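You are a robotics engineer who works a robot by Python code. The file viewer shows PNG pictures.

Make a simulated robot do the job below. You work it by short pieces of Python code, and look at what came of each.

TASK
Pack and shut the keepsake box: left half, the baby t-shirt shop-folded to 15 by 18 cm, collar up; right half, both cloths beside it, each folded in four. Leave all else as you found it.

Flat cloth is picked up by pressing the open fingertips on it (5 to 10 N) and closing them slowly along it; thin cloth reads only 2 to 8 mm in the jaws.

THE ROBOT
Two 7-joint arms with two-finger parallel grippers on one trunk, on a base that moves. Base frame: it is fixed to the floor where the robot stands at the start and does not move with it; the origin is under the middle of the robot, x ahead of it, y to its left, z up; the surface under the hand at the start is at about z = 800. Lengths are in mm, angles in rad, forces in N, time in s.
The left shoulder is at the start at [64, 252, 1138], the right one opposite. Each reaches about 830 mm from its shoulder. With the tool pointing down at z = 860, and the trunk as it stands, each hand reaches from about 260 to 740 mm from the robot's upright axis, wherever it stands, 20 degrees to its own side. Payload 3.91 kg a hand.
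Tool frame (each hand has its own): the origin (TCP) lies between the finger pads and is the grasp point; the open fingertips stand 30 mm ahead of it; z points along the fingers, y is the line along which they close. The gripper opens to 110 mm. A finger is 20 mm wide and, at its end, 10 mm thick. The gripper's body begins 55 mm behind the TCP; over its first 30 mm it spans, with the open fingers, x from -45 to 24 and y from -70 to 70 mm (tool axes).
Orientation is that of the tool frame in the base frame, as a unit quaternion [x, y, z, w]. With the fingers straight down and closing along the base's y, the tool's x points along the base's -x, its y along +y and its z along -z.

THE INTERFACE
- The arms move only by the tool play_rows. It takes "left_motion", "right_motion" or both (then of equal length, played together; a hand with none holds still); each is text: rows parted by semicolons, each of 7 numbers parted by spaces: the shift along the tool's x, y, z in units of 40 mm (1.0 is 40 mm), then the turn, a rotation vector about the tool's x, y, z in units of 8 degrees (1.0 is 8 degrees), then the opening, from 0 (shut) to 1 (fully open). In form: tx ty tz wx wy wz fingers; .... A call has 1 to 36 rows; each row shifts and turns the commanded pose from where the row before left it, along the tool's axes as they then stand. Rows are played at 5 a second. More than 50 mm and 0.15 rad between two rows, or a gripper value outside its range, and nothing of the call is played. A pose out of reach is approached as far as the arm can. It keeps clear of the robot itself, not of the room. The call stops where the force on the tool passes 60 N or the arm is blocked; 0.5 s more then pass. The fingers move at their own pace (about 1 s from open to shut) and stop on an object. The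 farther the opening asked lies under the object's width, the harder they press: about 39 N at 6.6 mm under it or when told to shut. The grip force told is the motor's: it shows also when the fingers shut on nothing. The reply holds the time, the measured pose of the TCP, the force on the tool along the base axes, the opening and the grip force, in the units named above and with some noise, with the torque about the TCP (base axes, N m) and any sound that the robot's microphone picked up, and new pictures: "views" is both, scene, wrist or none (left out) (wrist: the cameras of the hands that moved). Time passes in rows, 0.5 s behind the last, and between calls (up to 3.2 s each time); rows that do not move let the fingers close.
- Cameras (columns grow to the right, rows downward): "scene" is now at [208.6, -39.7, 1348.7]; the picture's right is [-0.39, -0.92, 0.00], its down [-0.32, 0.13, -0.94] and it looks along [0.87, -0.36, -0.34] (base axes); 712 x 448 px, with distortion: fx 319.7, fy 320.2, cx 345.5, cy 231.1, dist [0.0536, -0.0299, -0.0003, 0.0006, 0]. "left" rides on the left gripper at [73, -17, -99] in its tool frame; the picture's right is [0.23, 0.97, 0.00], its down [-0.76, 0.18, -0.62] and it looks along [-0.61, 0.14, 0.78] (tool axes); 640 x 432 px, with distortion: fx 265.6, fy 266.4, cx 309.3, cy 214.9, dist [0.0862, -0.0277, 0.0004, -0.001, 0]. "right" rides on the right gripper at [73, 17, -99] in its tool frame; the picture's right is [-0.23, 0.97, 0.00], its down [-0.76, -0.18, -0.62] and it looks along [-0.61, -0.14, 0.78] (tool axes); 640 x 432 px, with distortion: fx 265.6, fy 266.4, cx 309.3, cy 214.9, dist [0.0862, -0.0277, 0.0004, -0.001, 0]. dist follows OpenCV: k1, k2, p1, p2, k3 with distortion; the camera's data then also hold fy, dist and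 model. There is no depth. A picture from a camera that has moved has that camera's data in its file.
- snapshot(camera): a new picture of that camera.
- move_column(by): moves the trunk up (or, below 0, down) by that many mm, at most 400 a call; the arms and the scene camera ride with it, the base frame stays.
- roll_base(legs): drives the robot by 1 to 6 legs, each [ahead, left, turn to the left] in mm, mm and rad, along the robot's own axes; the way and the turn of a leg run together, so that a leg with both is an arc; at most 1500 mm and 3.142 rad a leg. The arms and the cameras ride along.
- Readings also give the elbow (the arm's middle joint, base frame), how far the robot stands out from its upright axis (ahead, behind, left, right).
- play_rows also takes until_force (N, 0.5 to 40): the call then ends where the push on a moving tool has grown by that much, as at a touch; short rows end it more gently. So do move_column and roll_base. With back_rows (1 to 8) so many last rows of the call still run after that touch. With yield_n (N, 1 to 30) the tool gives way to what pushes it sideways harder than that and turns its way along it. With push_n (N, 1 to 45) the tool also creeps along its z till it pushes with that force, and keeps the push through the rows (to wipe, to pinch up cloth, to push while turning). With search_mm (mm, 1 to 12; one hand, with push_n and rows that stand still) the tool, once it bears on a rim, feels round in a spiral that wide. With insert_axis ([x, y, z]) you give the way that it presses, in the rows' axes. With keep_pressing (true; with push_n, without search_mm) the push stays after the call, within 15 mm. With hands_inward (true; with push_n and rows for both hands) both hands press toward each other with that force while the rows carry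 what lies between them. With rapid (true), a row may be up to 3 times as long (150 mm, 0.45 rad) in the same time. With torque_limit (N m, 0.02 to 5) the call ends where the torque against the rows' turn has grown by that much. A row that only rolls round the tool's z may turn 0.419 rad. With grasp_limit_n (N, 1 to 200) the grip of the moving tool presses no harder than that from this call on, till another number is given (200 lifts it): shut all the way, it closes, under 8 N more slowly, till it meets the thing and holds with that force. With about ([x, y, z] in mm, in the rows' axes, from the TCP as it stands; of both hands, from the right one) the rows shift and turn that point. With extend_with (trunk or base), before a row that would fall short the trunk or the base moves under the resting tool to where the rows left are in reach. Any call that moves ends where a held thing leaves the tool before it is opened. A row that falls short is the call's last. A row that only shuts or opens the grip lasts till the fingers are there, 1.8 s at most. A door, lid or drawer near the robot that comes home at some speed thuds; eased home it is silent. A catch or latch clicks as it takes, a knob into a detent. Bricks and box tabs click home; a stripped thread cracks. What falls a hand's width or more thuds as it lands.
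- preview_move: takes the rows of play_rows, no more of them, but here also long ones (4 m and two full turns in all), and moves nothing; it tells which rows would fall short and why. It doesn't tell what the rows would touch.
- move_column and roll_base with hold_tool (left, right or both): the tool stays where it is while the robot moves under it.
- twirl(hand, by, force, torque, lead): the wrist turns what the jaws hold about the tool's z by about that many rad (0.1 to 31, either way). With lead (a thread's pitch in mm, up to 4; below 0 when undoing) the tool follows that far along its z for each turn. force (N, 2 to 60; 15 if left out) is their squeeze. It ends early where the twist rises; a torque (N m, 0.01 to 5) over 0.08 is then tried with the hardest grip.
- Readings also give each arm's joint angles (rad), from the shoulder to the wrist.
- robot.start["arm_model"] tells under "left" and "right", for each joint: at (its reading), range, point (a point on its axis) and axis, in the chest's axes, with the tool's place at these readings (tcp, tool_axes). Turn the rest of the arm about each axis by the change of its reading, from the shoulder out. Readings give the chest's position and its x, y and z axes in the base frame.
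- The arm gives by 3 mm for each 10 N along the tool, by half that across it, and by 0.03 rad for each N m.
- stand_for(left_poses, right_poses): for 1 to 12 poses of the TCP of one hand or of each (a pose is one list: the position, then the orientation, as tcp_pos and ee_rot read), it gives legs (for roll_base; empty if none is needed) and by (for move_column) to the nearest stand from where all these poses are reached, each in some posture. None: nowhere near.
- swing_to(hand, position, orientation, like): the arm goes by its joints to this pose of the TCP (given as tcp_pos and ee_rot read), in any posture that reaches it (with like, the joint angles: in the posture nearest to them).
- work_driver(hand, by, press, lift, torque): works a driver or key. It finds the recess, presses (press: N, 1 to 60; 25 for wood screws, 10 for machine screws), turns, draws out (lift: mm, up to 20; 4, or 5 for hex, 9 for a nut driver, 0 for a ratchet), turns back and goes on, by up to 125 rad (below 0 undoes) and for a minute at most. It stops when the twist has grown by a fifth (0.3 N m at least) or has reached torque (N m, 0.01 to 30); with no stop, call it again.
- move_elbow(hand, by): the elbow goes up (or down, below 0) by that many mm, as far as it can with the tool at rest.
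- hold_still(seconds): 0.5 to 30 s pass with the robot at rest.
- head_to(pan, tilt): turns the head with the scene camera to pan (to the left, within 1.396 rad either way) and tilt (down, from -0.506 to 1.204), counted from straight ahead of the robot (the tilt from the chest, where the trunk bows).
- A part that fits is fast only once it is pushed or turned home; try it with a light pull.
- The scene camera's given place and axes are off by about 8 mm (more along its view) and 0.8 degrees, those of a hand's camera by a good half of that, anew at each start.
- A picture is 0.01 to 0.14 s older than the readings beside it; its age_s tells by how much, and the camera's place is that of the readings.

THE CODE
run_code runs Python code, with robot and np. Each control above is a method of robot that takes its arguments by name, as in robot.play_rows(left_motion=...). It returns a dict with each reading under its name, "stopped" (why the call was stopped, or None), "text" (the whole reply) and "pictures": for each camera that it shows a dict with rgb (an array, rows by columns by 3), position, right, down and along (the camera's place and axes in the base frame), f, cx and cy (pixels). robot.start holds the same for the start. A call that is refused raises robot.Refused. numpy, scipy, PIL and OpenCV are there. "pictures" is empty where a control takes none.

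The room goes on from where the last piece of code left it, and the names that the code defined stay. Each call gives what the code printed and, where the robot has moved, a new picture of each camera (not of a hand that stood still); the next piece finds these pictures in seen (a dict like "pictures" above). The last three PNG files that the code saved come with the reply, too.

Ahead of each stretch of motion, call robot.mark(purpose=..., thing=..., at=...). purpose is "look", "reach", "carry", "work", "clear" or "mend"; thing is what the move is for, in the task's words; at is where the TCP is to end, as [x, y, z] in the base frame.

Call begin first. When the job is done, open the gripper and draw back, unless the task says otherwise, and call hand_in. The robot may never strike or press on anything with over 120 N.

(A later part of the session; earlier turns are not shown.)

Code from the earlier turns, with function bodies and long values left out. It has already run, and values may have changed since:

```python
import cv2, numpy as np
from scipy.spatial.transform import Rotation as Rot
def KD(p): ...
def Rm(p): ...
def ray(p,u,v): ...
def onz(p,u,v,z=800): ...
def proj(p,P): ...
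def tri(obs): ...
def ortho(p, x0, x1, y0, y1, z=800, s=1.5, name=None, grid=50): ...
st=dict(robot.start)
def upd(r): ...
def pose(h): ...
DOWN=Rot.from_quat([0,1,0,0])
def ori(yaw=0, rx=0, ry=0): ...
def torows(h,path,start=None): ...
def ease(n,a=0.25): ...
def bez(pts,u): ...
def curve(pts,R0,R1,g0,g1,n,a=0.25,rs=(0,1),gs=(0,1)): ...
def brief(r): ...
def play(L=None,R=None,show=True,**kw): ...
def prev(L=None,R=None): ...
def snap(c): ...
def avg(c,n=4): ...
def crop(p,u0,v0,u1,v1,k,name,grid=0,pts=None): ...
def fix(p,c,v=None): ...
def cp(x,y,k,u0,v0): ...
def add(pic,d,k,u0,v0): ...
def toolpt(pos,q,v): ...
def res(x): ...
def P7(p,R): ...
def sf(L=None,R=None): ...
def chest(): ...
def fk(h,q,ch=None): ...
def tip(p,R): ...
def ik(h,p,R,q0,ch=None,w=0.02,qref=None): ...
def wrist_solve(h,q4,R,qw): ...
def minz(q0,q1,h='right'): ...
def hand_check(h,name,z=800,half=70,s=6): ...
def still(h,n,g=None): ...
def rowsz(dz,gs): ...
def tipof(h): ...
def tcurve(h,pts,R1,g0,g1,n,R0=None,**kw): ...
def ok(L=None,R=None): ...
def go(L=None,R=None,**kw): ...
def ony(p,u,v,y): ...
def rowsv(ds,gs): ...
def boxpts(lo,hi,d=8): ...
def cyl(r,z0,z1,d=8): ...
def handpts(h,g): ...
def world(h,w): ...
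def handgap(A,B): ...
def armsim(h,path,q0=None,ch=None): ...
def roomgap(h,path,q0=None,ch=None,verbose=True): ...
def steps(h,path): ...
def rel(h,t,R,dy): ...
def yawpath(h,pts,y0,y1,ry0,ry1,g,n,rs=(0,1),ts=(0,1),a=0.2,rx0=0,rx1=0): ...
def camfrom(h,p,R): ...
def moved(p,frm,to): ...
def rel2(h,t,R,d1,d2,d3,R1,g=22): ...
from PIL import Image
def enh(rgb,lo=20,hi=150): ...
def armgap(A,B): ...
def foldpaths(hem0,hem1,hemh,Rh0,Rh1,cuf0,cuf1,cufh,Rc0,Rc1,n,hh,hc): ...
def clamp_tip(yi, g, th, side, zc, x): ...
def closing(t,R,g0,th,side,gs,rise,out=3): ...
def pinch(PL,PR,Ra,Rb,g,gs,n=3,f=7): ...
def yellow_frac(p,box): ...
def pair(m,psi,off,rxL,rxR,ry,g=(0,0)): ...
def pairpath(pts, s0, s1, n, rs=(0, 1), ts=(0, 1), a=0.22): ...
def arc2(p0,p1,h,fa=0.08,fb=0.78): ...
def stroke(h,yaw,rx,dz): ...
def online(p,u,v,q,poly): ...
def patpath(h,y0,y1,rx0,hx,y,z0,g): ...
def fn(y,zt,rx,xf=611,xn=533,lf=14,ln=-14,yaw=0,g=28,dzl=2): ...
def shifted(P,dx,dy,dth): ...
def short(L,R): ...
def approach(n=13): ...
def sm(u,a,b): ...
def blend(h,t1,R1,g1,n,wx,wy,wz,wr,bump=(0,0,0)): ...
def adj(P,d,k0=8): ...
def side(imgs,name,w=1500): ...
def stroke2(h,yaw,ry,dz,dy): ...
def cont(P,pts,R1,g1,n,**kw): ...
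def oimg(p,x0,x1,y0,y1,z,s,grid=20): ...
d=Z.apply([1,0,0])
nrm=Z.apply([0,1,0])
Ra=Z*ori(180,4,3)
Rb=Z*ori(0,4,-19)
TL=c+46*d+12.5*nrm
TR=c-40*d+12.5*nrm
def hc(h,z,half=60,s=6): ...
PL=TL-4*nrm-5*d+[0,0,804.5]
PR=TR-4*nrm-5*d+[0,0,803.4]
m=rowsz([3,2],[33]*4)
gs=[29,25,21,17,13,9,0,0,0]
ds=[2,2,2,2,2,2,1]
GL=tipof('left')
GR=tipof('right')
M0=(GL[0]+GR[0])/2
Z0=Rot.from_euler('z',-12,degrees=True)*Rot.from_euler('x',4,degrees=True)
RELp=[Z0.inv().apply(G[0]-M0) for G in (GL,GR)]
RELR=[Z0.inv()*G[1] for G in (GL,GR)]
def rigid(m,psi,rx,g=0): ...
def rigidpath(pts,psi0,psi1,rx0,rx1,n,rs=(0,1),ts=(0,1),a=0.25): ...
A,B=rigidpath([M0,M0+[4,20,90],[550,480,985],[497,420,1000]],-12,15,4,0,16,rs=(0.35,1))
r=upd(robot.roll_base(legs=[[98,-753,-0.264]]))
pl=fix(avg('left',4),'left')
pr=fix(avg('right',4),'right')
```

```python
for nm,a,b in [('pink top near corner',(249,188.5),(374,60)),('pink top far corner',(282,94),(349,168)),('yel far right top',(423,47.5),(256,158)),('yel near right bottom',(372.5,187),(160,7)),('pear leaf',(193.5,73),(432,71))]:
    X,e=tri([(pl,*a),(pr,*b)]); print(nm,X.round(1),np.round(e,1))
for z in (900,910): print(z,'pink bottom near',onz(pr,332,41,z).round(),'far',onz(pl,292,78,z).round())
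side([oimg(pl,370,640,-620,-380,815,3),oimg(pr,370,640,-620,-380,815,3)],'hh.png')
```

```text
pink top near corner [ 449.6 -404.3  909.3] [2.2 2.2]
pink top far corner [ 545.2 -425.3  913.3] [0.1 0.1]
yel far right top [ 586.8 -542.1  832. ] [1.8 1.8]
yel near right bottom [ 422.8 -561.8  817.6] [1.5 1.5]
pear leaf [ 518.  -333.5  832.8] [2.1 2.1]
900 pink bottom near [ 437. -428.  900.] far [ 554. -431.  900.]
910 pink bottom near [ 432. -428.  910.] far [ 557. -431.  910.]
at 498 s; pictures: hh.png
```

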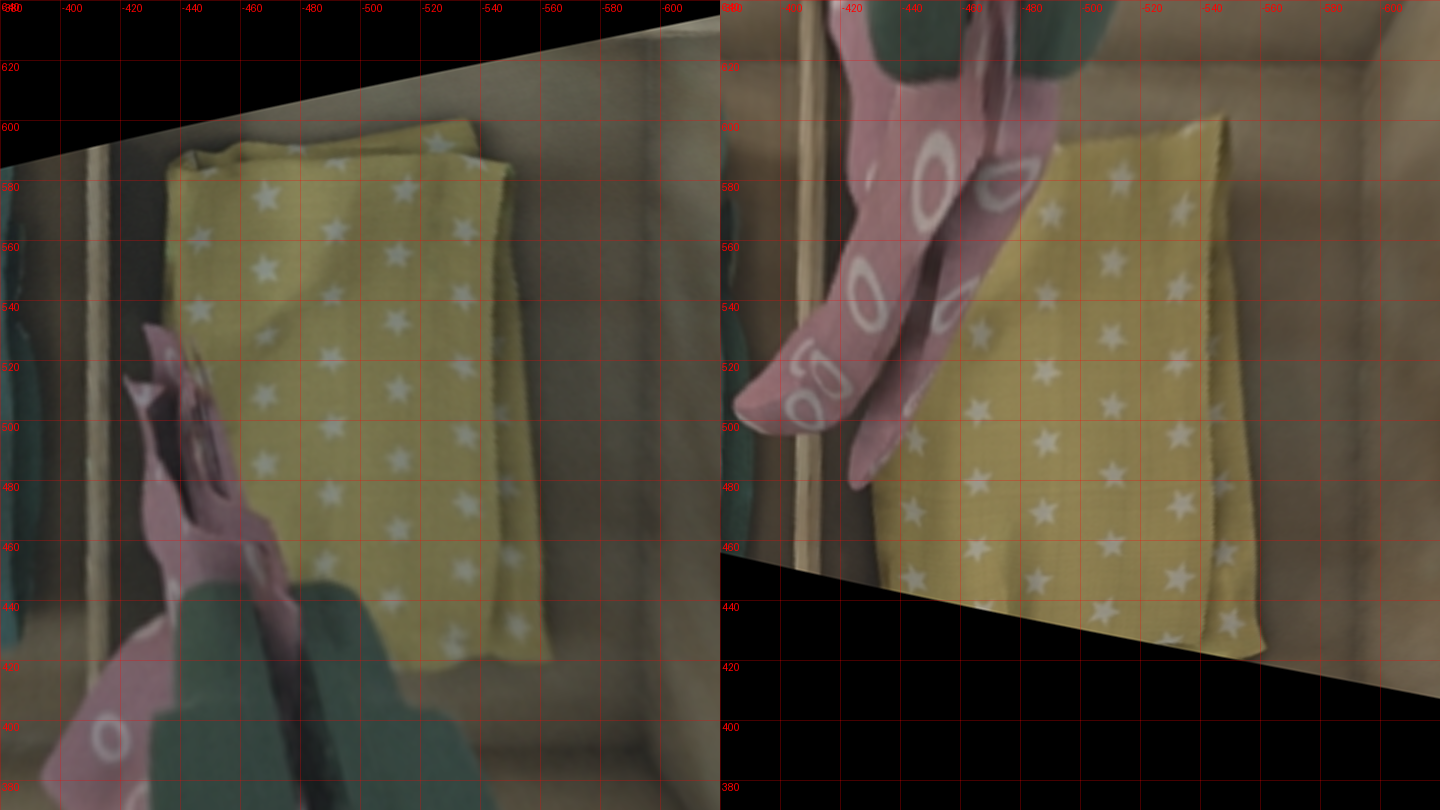

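```python
M1=(tipof('left')[0]+tipof('right')[0])/2; print(M1)
A1,B1=rigidpath([M1,[489,-455,960],[488,-459,906]],0,0,0,0,8,a=0.3)
A2,B2=rigidpath([[488,-459,906],[488,-470,886],[488,-512,858],[488,-526,826]],0,0,0,17,10,a=0.2)
# one flowing path
pts=[M1,[489,-454,950],[488,-452,900],[488,-462,885],[488,-515,868],[488,-526,826]]
A,B=rigidpath(pts,0,0,0,17,18,ts=(0.45,1),a=0.2)
print([((a[0]+a[1].apply([0,0,30])).round()[1:].tolist()) for a in A])
print([round(float(np.linalg.norm((a[0]+a[1].apply([0,0,30]))[1:]-[-440,815]))) for a in A])
print(steps('left',A),steps('right',B),handgap(A,B),armgap(A,B),ok(A,B)); o1=roomgap('left',A); o2=roomgap('right',B); print(o1[-4:].round(),o2[-4:].round())
```

```text
[ 490.36 -448.71  997.  ]
[[-450.0, 992.0], [-450.0, 985.0], [-451.0, 975.0], [-452.0, 963.0], [-453.0, 950.0], [-455.0, 937.0], [-457.0, 925.0], [-461.0, 913.0], [-466.0, 901.0], [-473.0, 891.0], [-482.0, 881.0], [-491.0, 872.0], [-500.0, 864.0], [-509.0, 855.0], [-517.0, 845.0], [-522.0, 836.0], [-525.0, 830.0], [-526.0, 826.0]]
[177, 170, 161, 148, 136, 123, 111, 100, 90, 83, 78, 77, 77, 80, 83, 85, 86, 87]
(np.float64(13.6), 0.035) (np.float64(13.6), 0.035) [27. 27. 27. 27. 27. 27. 27. 27. 27. 27. 27. 27. 27. 27. 27. 27. 27. 27.] [53, 54, 54, 55, 56, 57, 58, 59, 59, 58, 57, 56, 54, 52, 50, 49, 47, 47] True
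left hand-lid 11 hand-box 15 arm-lid 81 arm-box 115 lowest 822 ikerr 0.0 q end [ 1.9  -0.1  -1.69  1.19 -1.61  1.71  1.57] elbow [ 509. -287. 1085.]
right hand-lid 177 hand-box 5 arm-lid 242 arm-box 103 lowest 820 ikerr 0.0 q end [ 1.79  0.69 -1.71  2.3  -2.22  1.14 -1.66] elbow [ 288. -881. 1063.]
[[ 16.  38.  82. 141. 842.   0.]
 [ 14.  27.  82. 129. 833.   0.]
 [ 12.  19.  81. 120. 827.   0.]
 [ 11.  15.  81. 115. 822.   0.]] [[181.  28. 248. 124. 840.   0.]
 [179.  17. 245. 116. 832.   0.]
 [178.   9. 244. 108. 825.   0.]
 [177.   5. 242. 103. 820.   0.]]
at 498 s; pictures: scene
```

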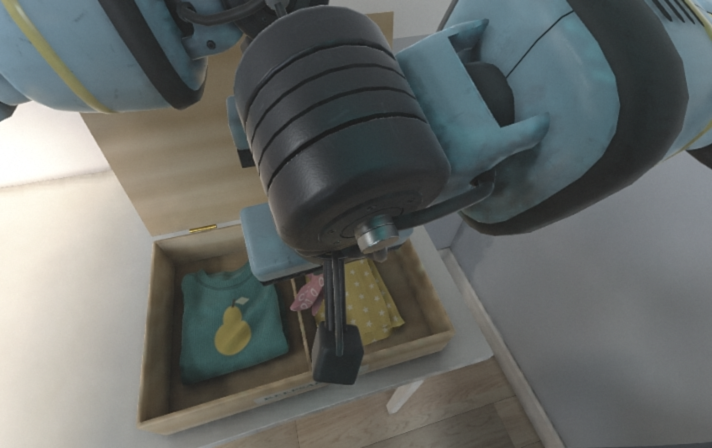

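```python
pts=[M1,[489,-454,950],[488,-452,900],[487,-462,885],[487,-515,868],[487,-526,827]]
A,B=rigidpath(pts,0,0,0,11,18,ts=(0.45,1),a=0.2)
o1=roomgap('left',A); o2=roomgap('right',B)
robot.mark(purpose='carry',thing='folded pink cloth, onto the yellow one in the right half',at=[487,-532,856])
if min(o1[:,:2].min(),o2[:,:2].min())>=10:
    r=go(A,B,until_force=None) if False else go(A,B)
    pl=fix(avg('left',4),'left'); pr=fix(avg('right',4),'right')
    Image.fromarray(enh(pl['rgb'],15,150)[:300,40:480]).resize((1320,900),Image.BICUBIC).save('c1.png'); Image.fromarray(enh(pr['rgb'],15,170)[:300,180:620]).resize((1320,900),Image.BICUBIC).save('c2.png')
    side([oimg(pl,400,600,-600,-390,822,3.4),oimg(pr,400,600,-600,-390,822,3.4)],'hh.png')
```

```text
left hand-lid 13 hand-box 24 arm-lid 80 arm-box 125 lowest 824 ikerr 0.0 q end [ 1.9  -0.02 -1.66  1.31 -1.64  1.64  1.6 ] elbow [ 519. -263. 1084.]
right hand-lid 179 hand-box 13 arm-lid 245 arm-box 109 lowest 822 ikerr 0.0 q end [ 1.84  0.62 -1.74  2.3  -2.22  1.26 -1.62] elbow [ 308. -865. 1071.]
stopped: None
left pos [529.8, -531.2, 855.6] z [-0.05, 0.19, -0.98] y [-0.01, -0.98, -0.19] F [0.6, 0.7, 0.5] gap 3.5 grip 25.9 elb [519.0, -262.1, 1082.0] q [1.89, -0.017, -1.658, 1.307, -1.644, 1.642, 1.6]
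right pos [435.1, -530.8, 855.1] z [0.33, 0.18, -0.93] y [-0.02, 0.98, 0.18] F [-0.4, -0.1, 0.1] gap 3.8 grip 27.6 elb [306.9, -864.1, 1068.9] q [1.827, 0.616, -1.731, 2.3, -2.217, 1.265, -1.621]
left joints allow a turn about the tool's z of: [4.538, -1.396] | right joints allow a turn about the tool's z of: [5.411, -2.094] | robot x, y, heading: [84.8, -372.6, -0.263] | chest position: [128.5, -380.3, 1143.9] | stops so far: 2
at 503 s; pictures: scene, right, left, c1.png, c2.png, hh.png
```

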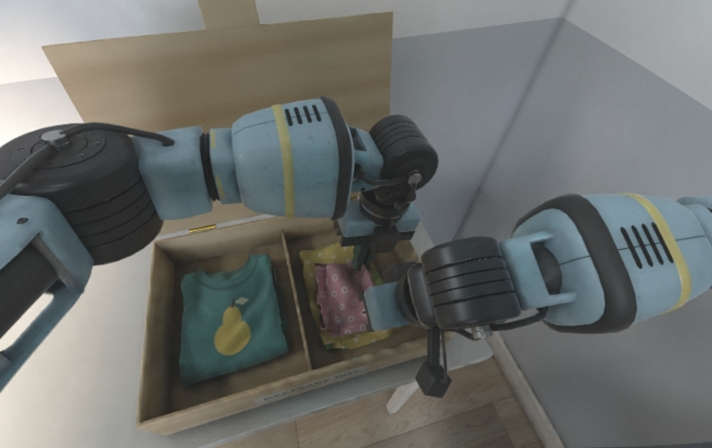

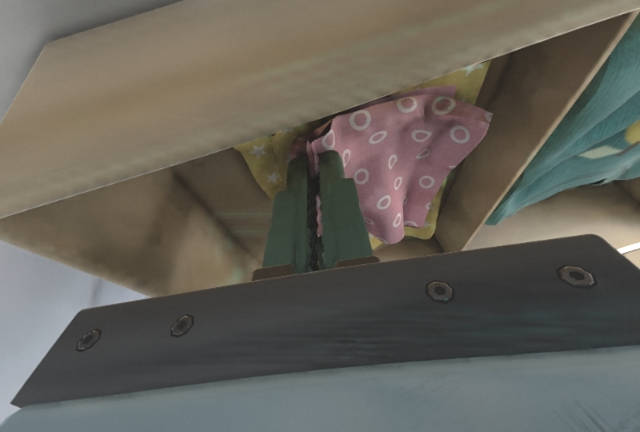

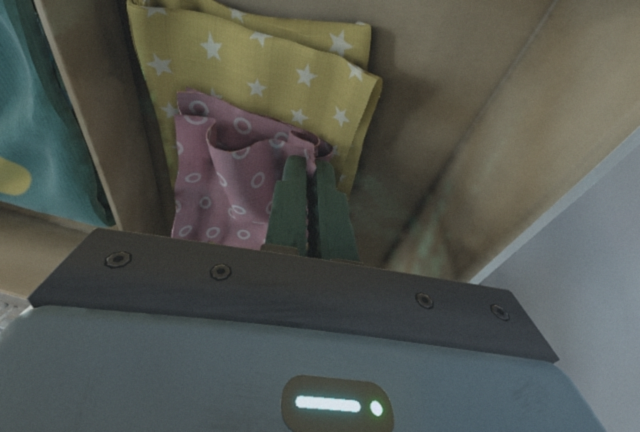

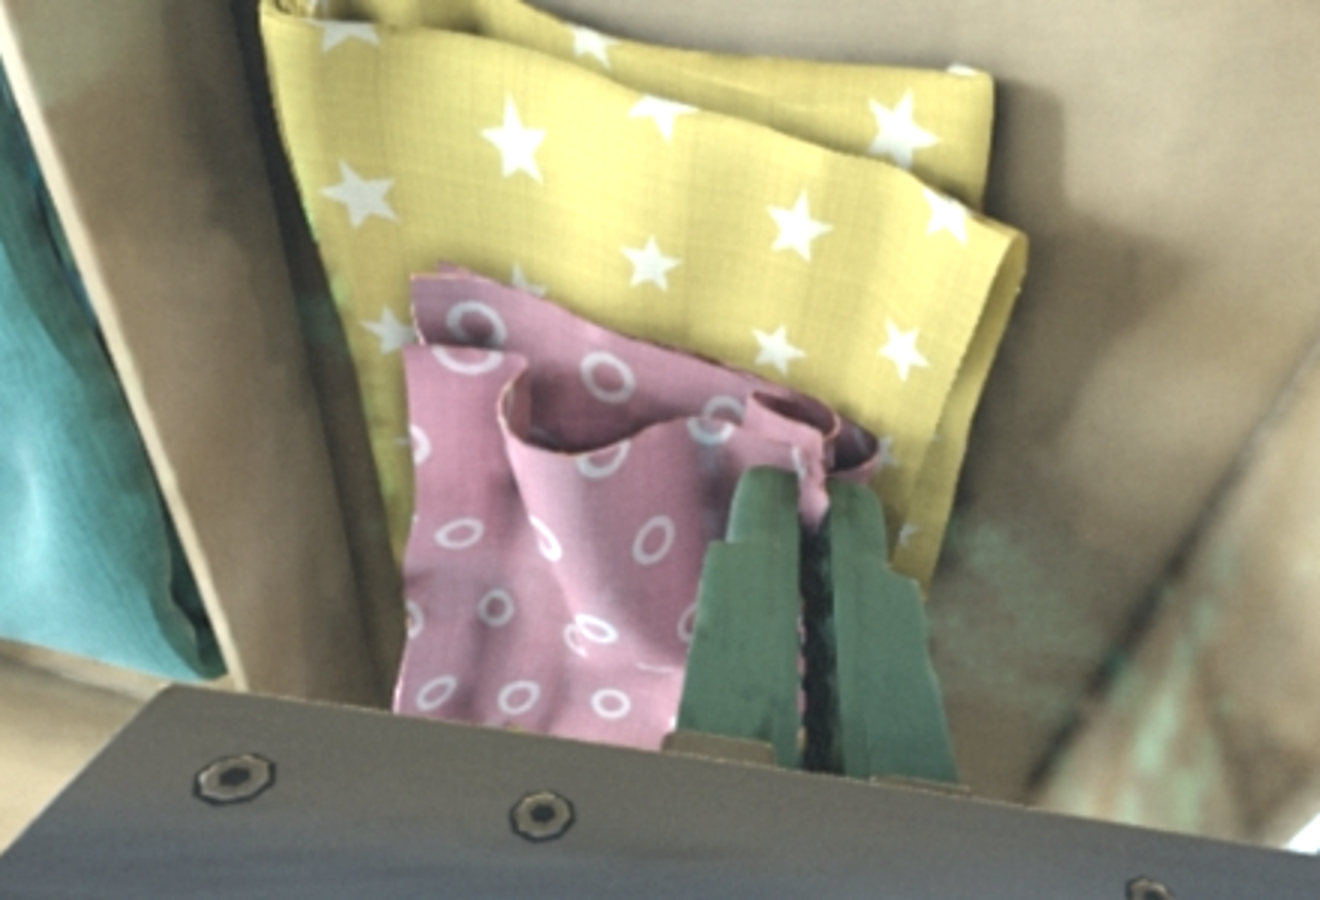

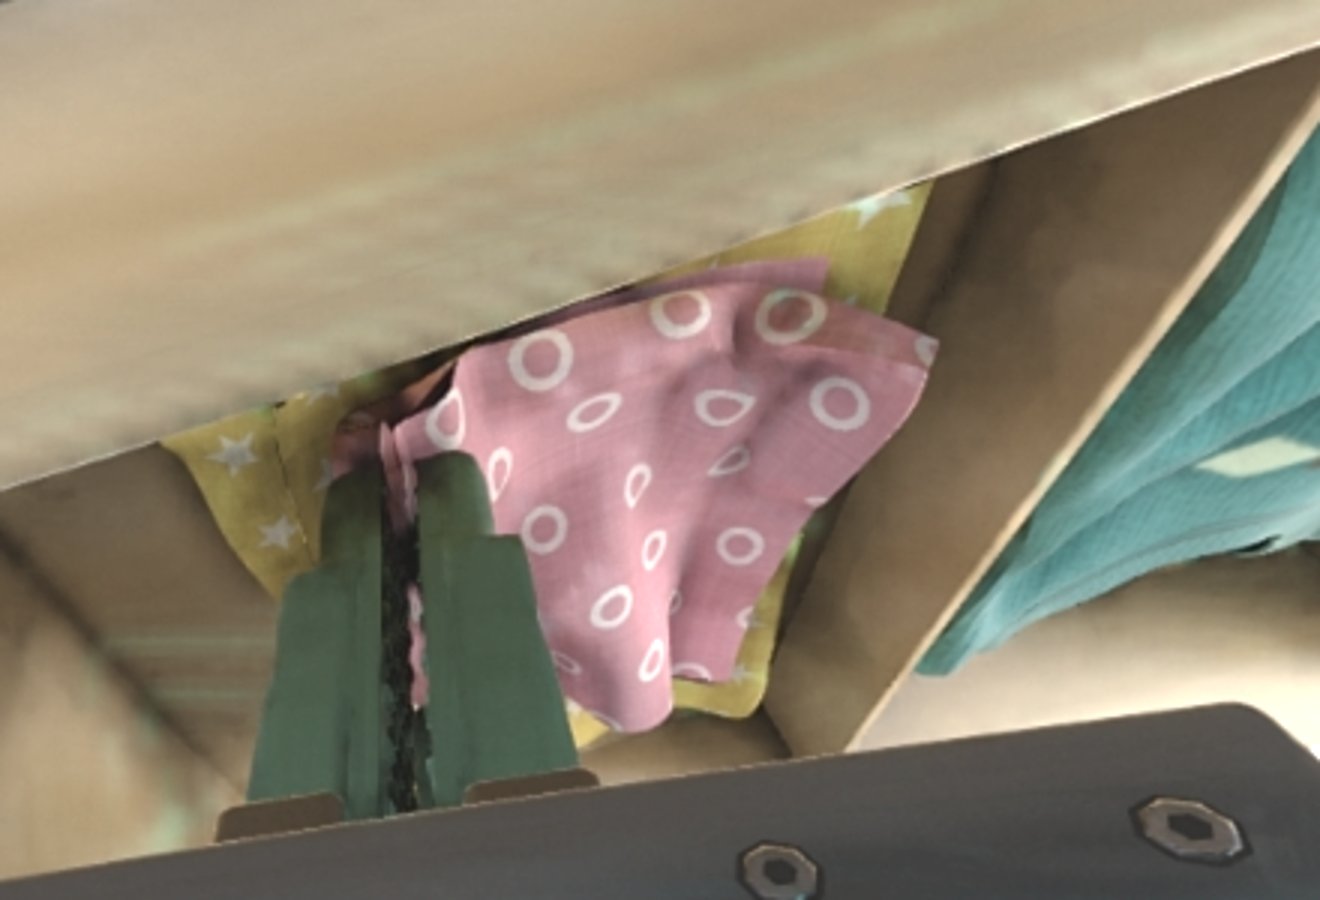

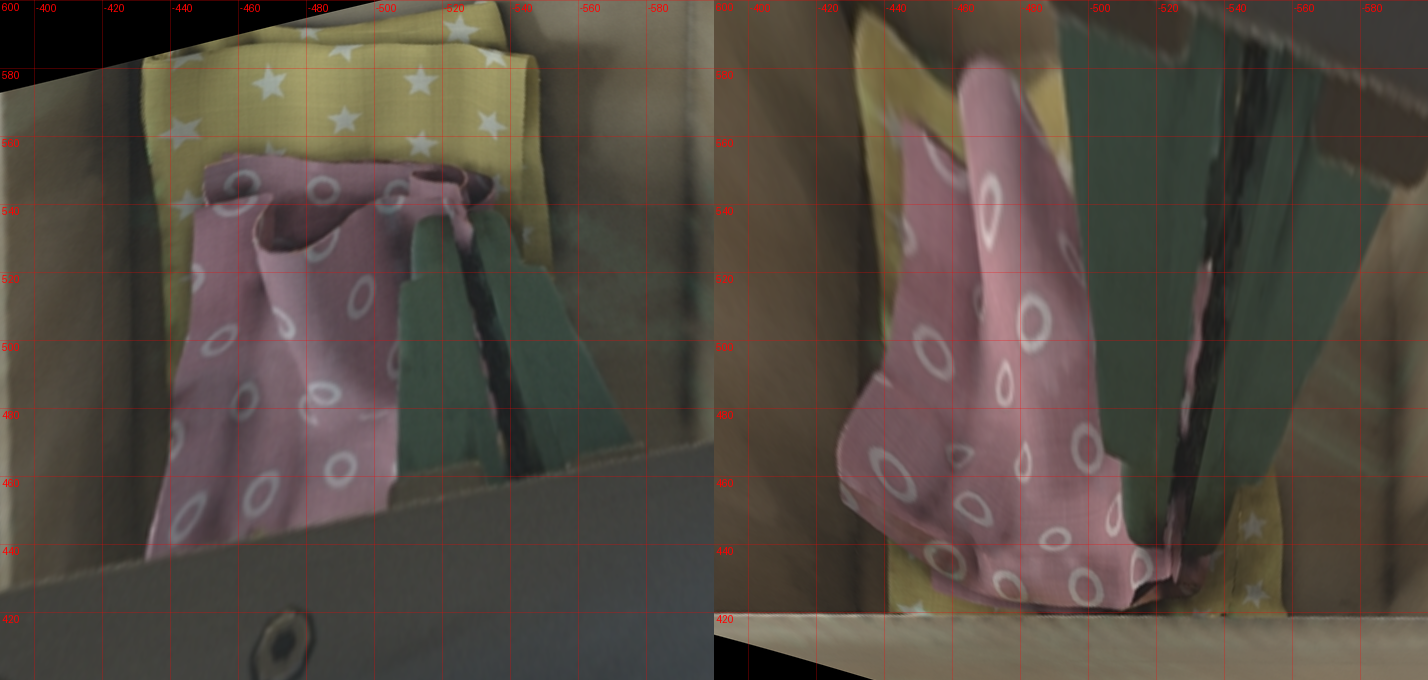

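```python
M2=(tipof('left')[0]+tipof('right')[0])/2; print(M2)
A,B=rigidpath([M2,[487,-536,840],[487,-548,842],[487,-553,836]],0,0,11,9,7,a=0.3)
o1=roomgap('left',A); o2=roomgap('right',B)
robot.mark(purpose='carry',thing='folded pink cloth, draw it straight',at=[487,-558,866])
r=go(A,B)
def look2(z=822):
    global pl,pr
    pl=fix(avg('left',4),'left'); pr=fix(avg('right',4),'right')
    Image.fromarray(enh(pl['rgb'],15,150)[:300,40:480]).resize((1100,750),Image.BICUBIC).save('c1.png'); Image.fromarray(enh(pr['rgb'],15,170)[:300,180:620]).resize((1100,750),Image.BICUBIC).save('c2.png')
    side([oimg(pl,400,600,-600,-390,z,3.4),oimg(pr,400,600,-600,-390,z,3.4)],'hh.png')
look2()
```

```text
[ 486.69 -525.44  826.73]
left hand-lid 14 hand-box 26 arm-lid 81 arm-box 127 lowest 826 ikerr 0.0 q end [ 1.9  -0.08 -1.63  1.22 -1.64  1.63  1.57] elbow [ 511. -282. 1086.]
right hand-lid 180 hand-box 15 arm-lid 246 arm-box 111 lowest 824 ikerr 0.0 q end [ 1.86  0.69 -1.73  2.32 -2.18  1.27 -1.68] elbow [ 292. -881. 1081.]
stopped: None
left pos [530.4, -558.1, 865.8] z [-0.04, 0.16, -0.99] y [-0.01, -0.99, -0.16] F [0.5, 0.5, 0.0] gap 3.5 grip 26.1 elb [511.0, -282.1, 1086.0] q [1.901, -0.082, -1.635, 1.22, -1.641, 1.63, 1.574]
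right pos [435.2, -556.8, 864.9] z [0.33, 0.15, -0.93] y [-0.02, 0.99, 0.15] F [-0.2, 0.1, -0.1] gap 3.8 grip 27.2 elb [292.1, -881.0, 1080.0] q [1.859, 0.689, -1.724, 2.325, -2.176, 1.271, -1.679]
left joints allow a turn about the tool's z of: [4.538, -1.396] | right joints allow a turn about the tool's z of: [5.411, -1.92] | robot x, y, heading: [84.8, -372.6, -0.263] | chest position: [128.5, -380.3, 1143.9] | stops so far: 2
at 504 s; pictures: scene, right, left, c1.png, c2.png, hh.png
```

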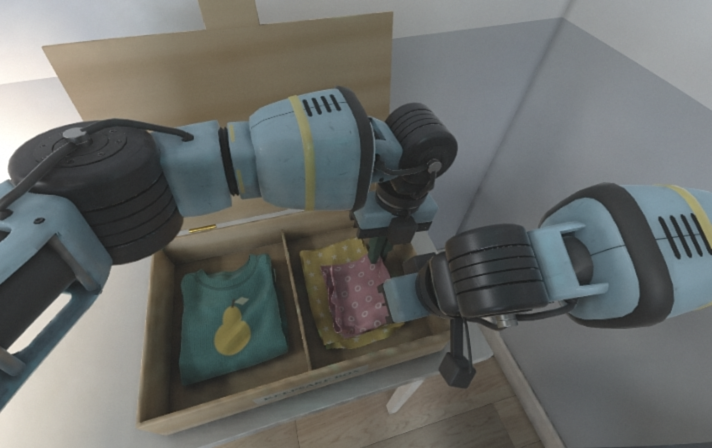

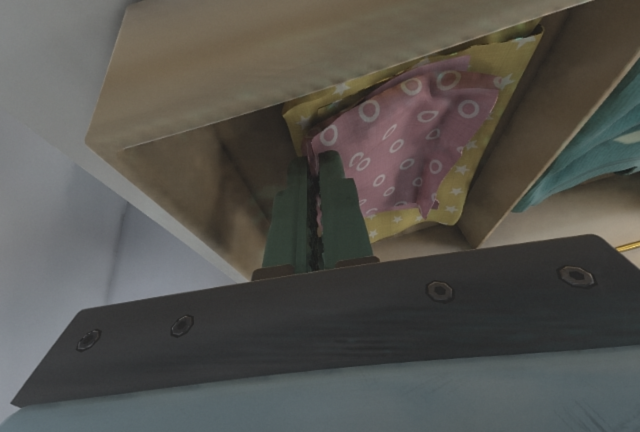

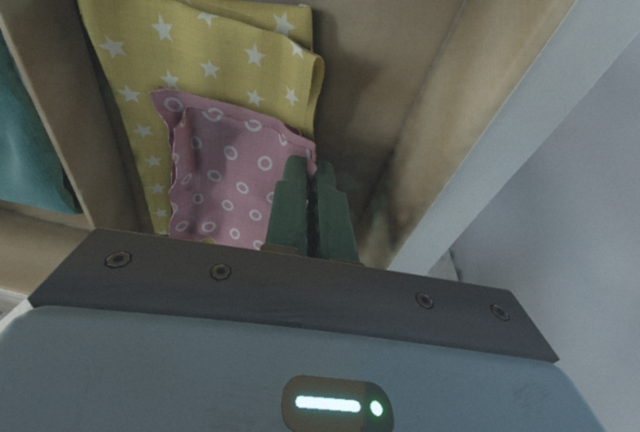

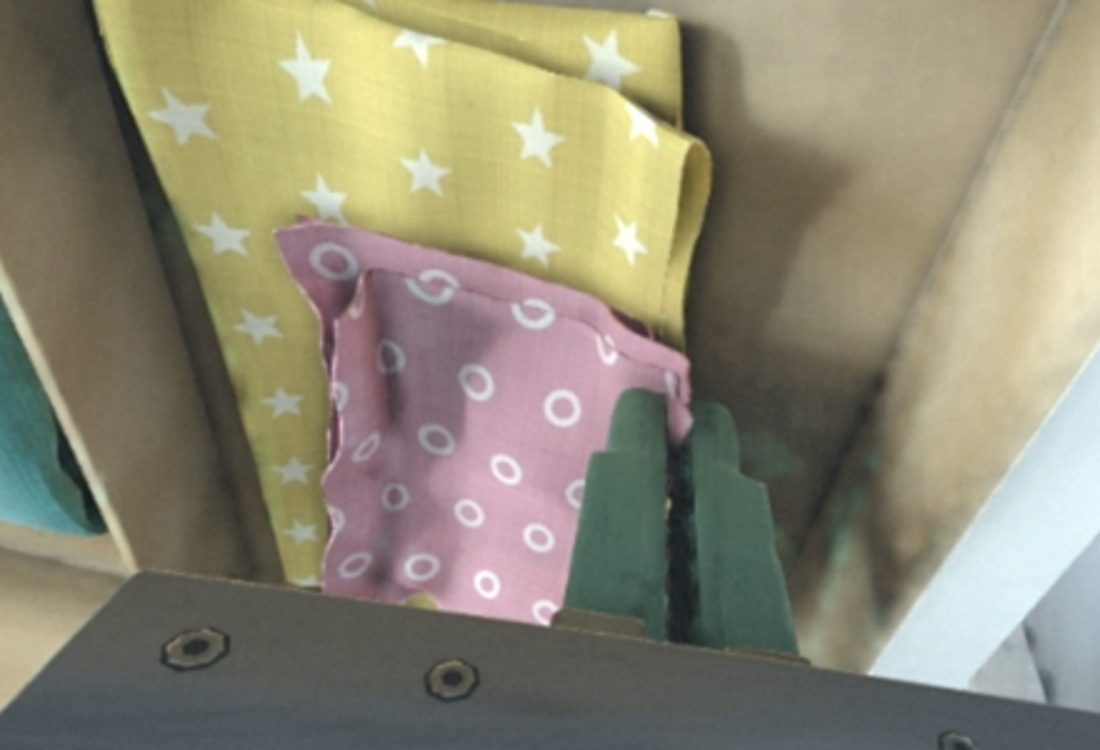

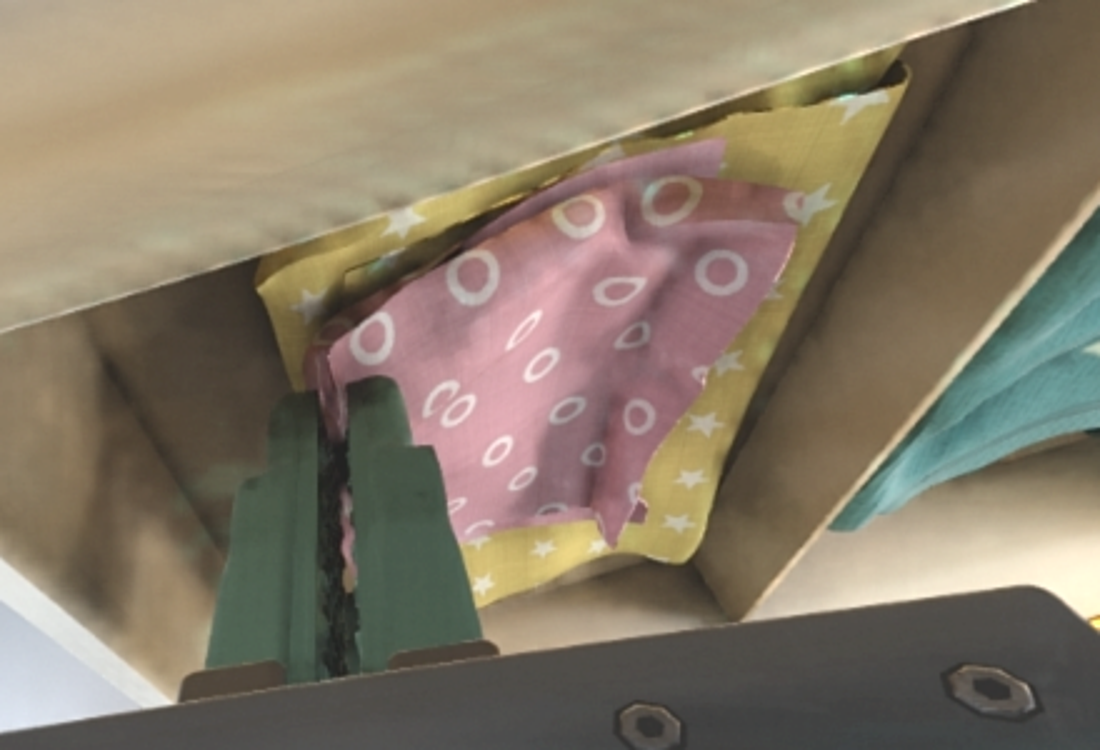

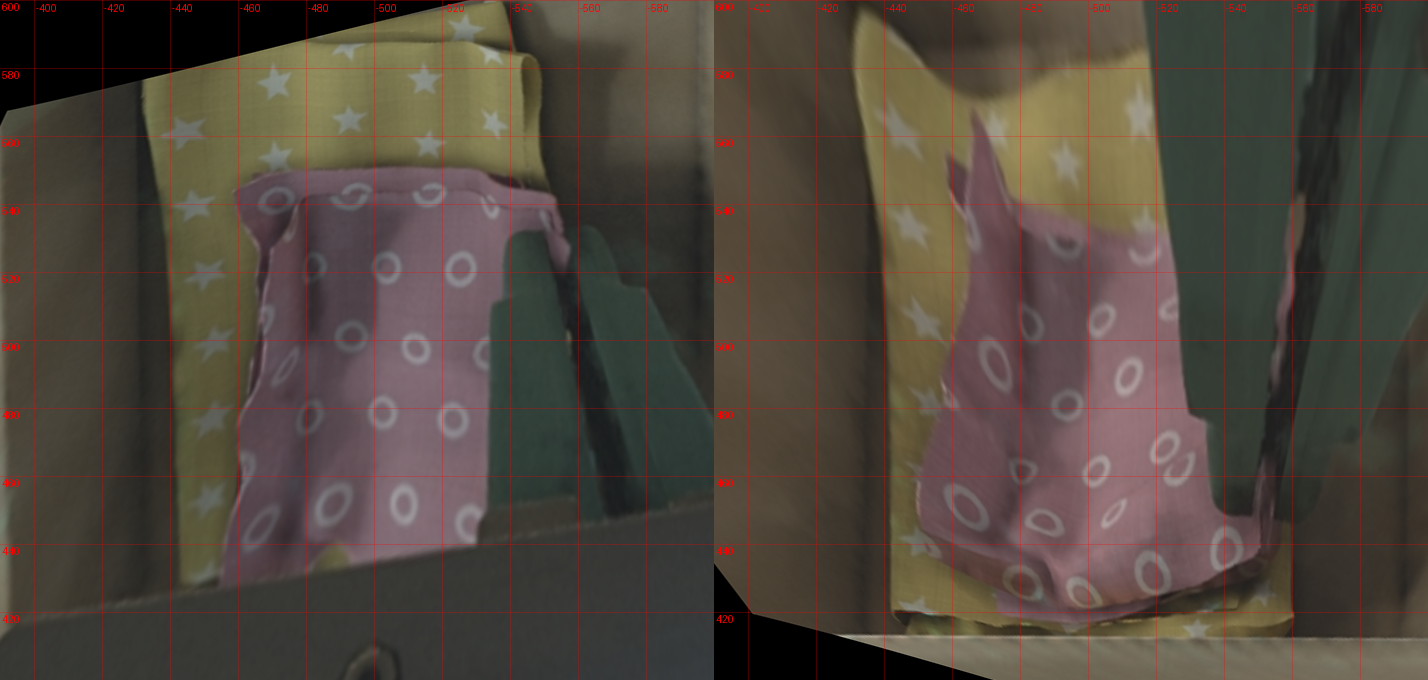

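```python
seq=[(-554,833,8,18),(-556,830,6,18),(-558,829,4,18),(-561,829,2,18),(-564,833,1,18),(-565,843,0,18),(-563,855,0,18),(-555,866,0,22),(-542,871,0,36),(-529,871,0,50),(-521,869,0,60),(-518,868,0,60)]
A=[];B=[]
for y,z,rx,g in seq:
    a,b=rigid([487,y,z],0,rx,g); A.append(a);B.append(b)
o1=roomgap('left',A); o2=roomgap('right',B); print(o1[:,1].round(),o2[:,1].round())
if min(o1[:,1].min(),o2[:,1].min())>=5:
    robot.mark(purpose='clear',thing='folded pink cloth',at=[487,-518,898])
    r=go(A,B); look2()
```

```text
left hand-lid 13 hand-box 15 arm-lid 81 arm-box 128 lowest 827 ikerr 0.0 q end [ 1.92  0.15 -1.56  1.54 -1.64  1.55  1.65] elbow [ 536. -209. 1095.]
right hand-lid 182 hand-box 15 arm-lid 246 arm-box 115 lowest 825 ikerr 0.0 q end [ 1.95  0.45 -1.7   2.3  -2.08  1.51 -1.56] elbow [ 348. -824. 1103.]
[20. 19. 19. 18. 15. 15. 17. 26. 34. 39. 41. 43.] [21. 20. 19. 18. 16. 15. 17. 25. 33. 38. 40. 43.]
stopped: None
left pos [531.3, -517.5, 897.2] z [-0.05, -0.01, -1.0] y [-0.01, -1.0, 0.01] F [-0.1, -0.2, 0.0] gap 59.7 grip 0.1 elb [536.0, -207.1, 1093.0] q [1.915, 0.155, -1.557, 1.545, -1.646, 1.548, 1.644]
right pos [434.8, -517.5, 895.9] z [0.34, 0.0, -0.94] y [-0.03, 1.0, -0.01] F [0.0, -0.6, -0.3] gap 60.5 grip 0.0 elb [348.0, -824.1, 1102.9] q [1.95, 0.454, -1.703, 2.299, -2.089, 1.508, -1.553]
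left joints allow a turn about the tool's z of: [4.538, -1.396] | right joints allow a turn about the tool's z of: [4.887, -1.92] | robot x, y, heading: [84.8, -372.6, -0.263] | chest position: [128.5, -380.2, 1144.3] | stops so far: 2
at 507 s; pictures: scene, right, left, c1.png, c2.png, hh.png
```

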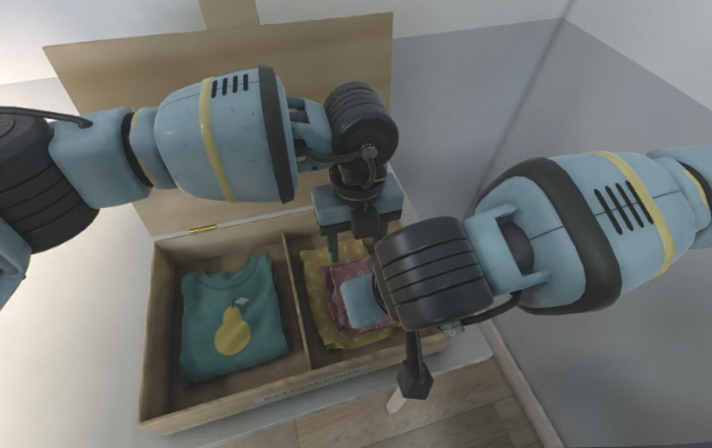

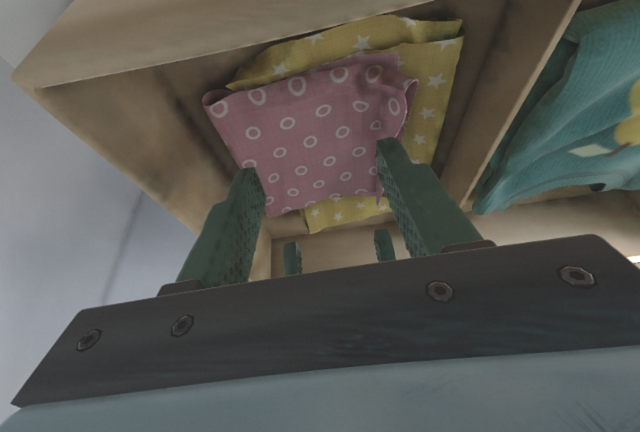

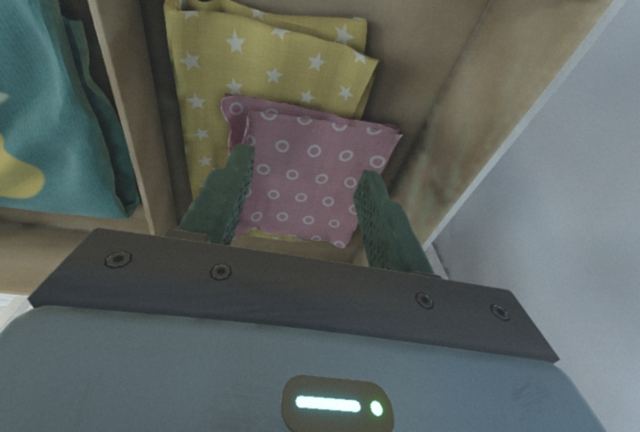

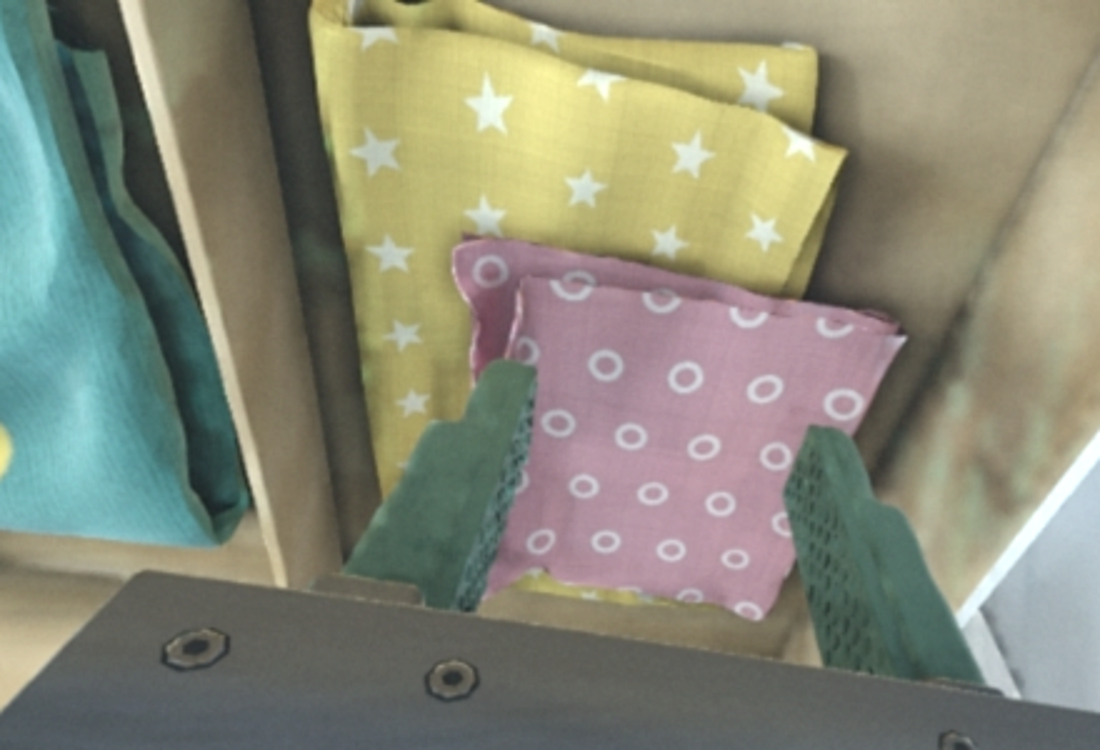

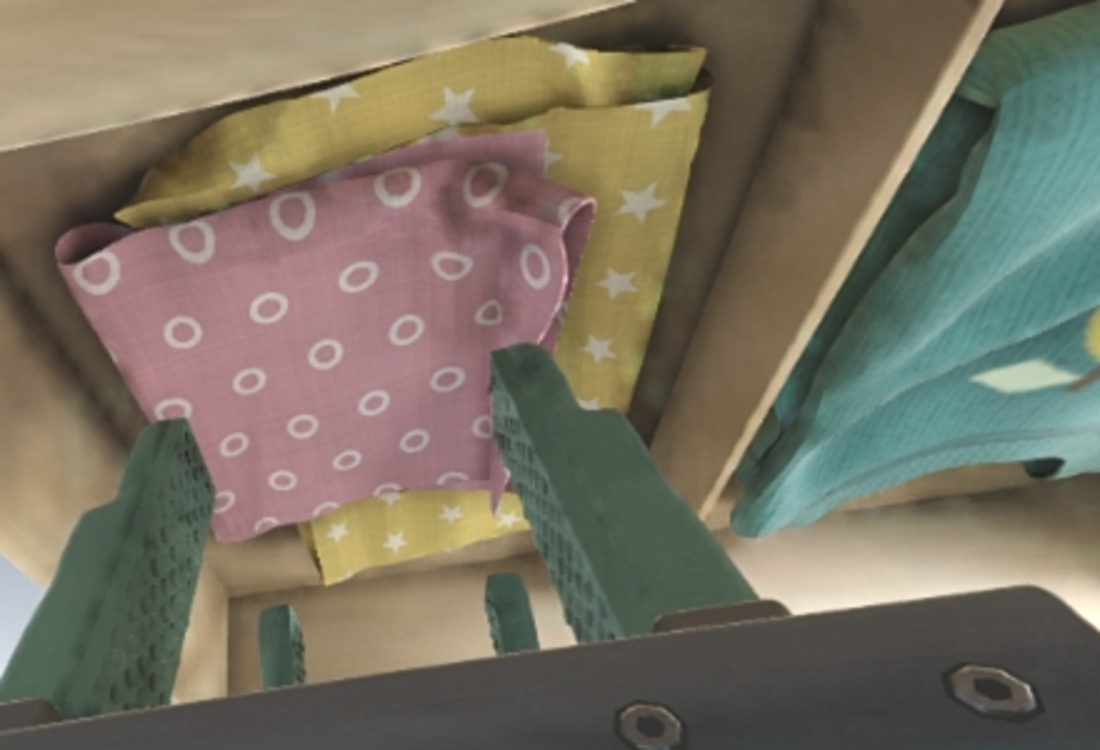

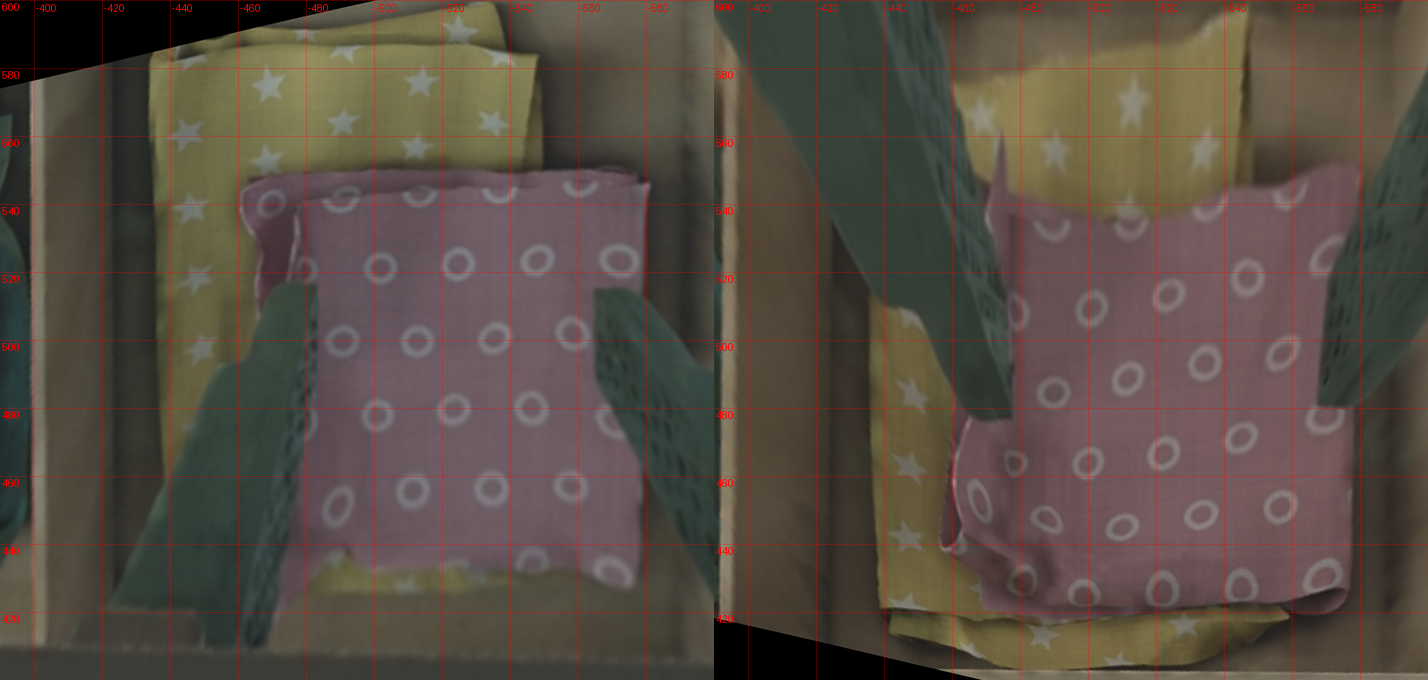

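```python
def patrow(h,i,x,yf,z,rx):
    Z=Rot.from_euler('x',rx,degrees=True); R=Z*RELR[i]
    return (tip([x,yf-35,z+35*np.sin(np.radians(-rx))],R),R,60)
xl=tipof('left')[0][0]; xr=tipof('right')[0][0]
SL_=[(-484,860,-1),(-485,851,-2.5),(-484,842,-4),(-479,834,-4),(-472,827,-4),(-467,821,-4),(-465,817,-4),(-465,815.5,-4),(-465,815.5,-4),(-465,815.5,-4),(-465,820,-4),(-467,833,-3),(-472,852,-2),(-478,872,-1),(-482,884,0)]
SR_=[(-484,860,-1),(-484,852,-2.5),(-482,844,-4),(-476,836,-4),(-469,828,-4),(-464,822,-4),(-462,817.5,-4),(-462,815.5,-4),(-462,815.5,-4),(-462,815.5,-4),(-462,820,-4),(-465,833,-3),(-471,852,-2),(-478,872,-1),(-482,884,0)]
A=[patrow('left',0,xl-2,*s) for s in SL_]; B=[patrow('right',1,xr-2,*s) for s in SR_]
o1=roomgap('left',A); o2=roomgap('right',B); print(handgap(A,B),steps('left',A))
if min(o1[:,:2].min(),o2[:,:2].min())>=8:
    robot.mark(purpose='work',thing='folded pink cloth, smooth its edge',at=[485,-498,847])
    r=go(A,B); look2(817)
```

```text
left hand-lid 12 hand-box 36 arm-lid 74 arm-box 132 lowest 815 ikerr 0.0 q end [ 1.94  0.15 -1.54  1.56 -1.62  1.58  1.66] elbow [ 537. -208. 1103.]
right hand-lid 183 hand-box 15 arm-lid 236 arm-box 103 lowest 812 ikerr 0.0 q end [ 1.97  0.45 -1.67  2.31 -2.04  1.53 -1.55] elbow [ 349. -824. 1112.]
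[28. 28. 28. 28. 28. 28. 28. 28. 28. 28. 28. 28. 28. 28. 28.] (np.float64(20.5), 0.026)
stopped: None
left pos [529.2, -517.1, 914.4] z [-0.05, 0.0, -1.0] y [-0.01, -1.0, 0.0] F [-0.1, 0.0, -0.3] gap 59.7 grip 0.1 elb [538.0, -208.1, 1106.1] q [1.953, 0.152, -1.552, 1.553, -1.607, 1.569, 1.656]
right pos [433.2, -516.1, 913.1] z [0.33, -0.0, -0.94] y [-0.03, 1.0, -0.01] F [-0.3, 0.1, -0.1] gap 60.5 grip 0.0 elb [351.0, -823.0, 1114.8] q [1.99, 0.447, -1.674, 2.309, -2.026, 1.527, -1.552]
left joints allow a turn about the tool's z of: [4.538, -1.396] | right joints allow a turn about the tool's z of: [4.887, -1.571] | robot x, y, heading: [84.8, -372.6, -0.263] | chest position: [128.7, -380.3, 1143.6] | stops so far: 2
at 511 s; pictures: scene, right, left, c1.png, c2.png, hh.png
```

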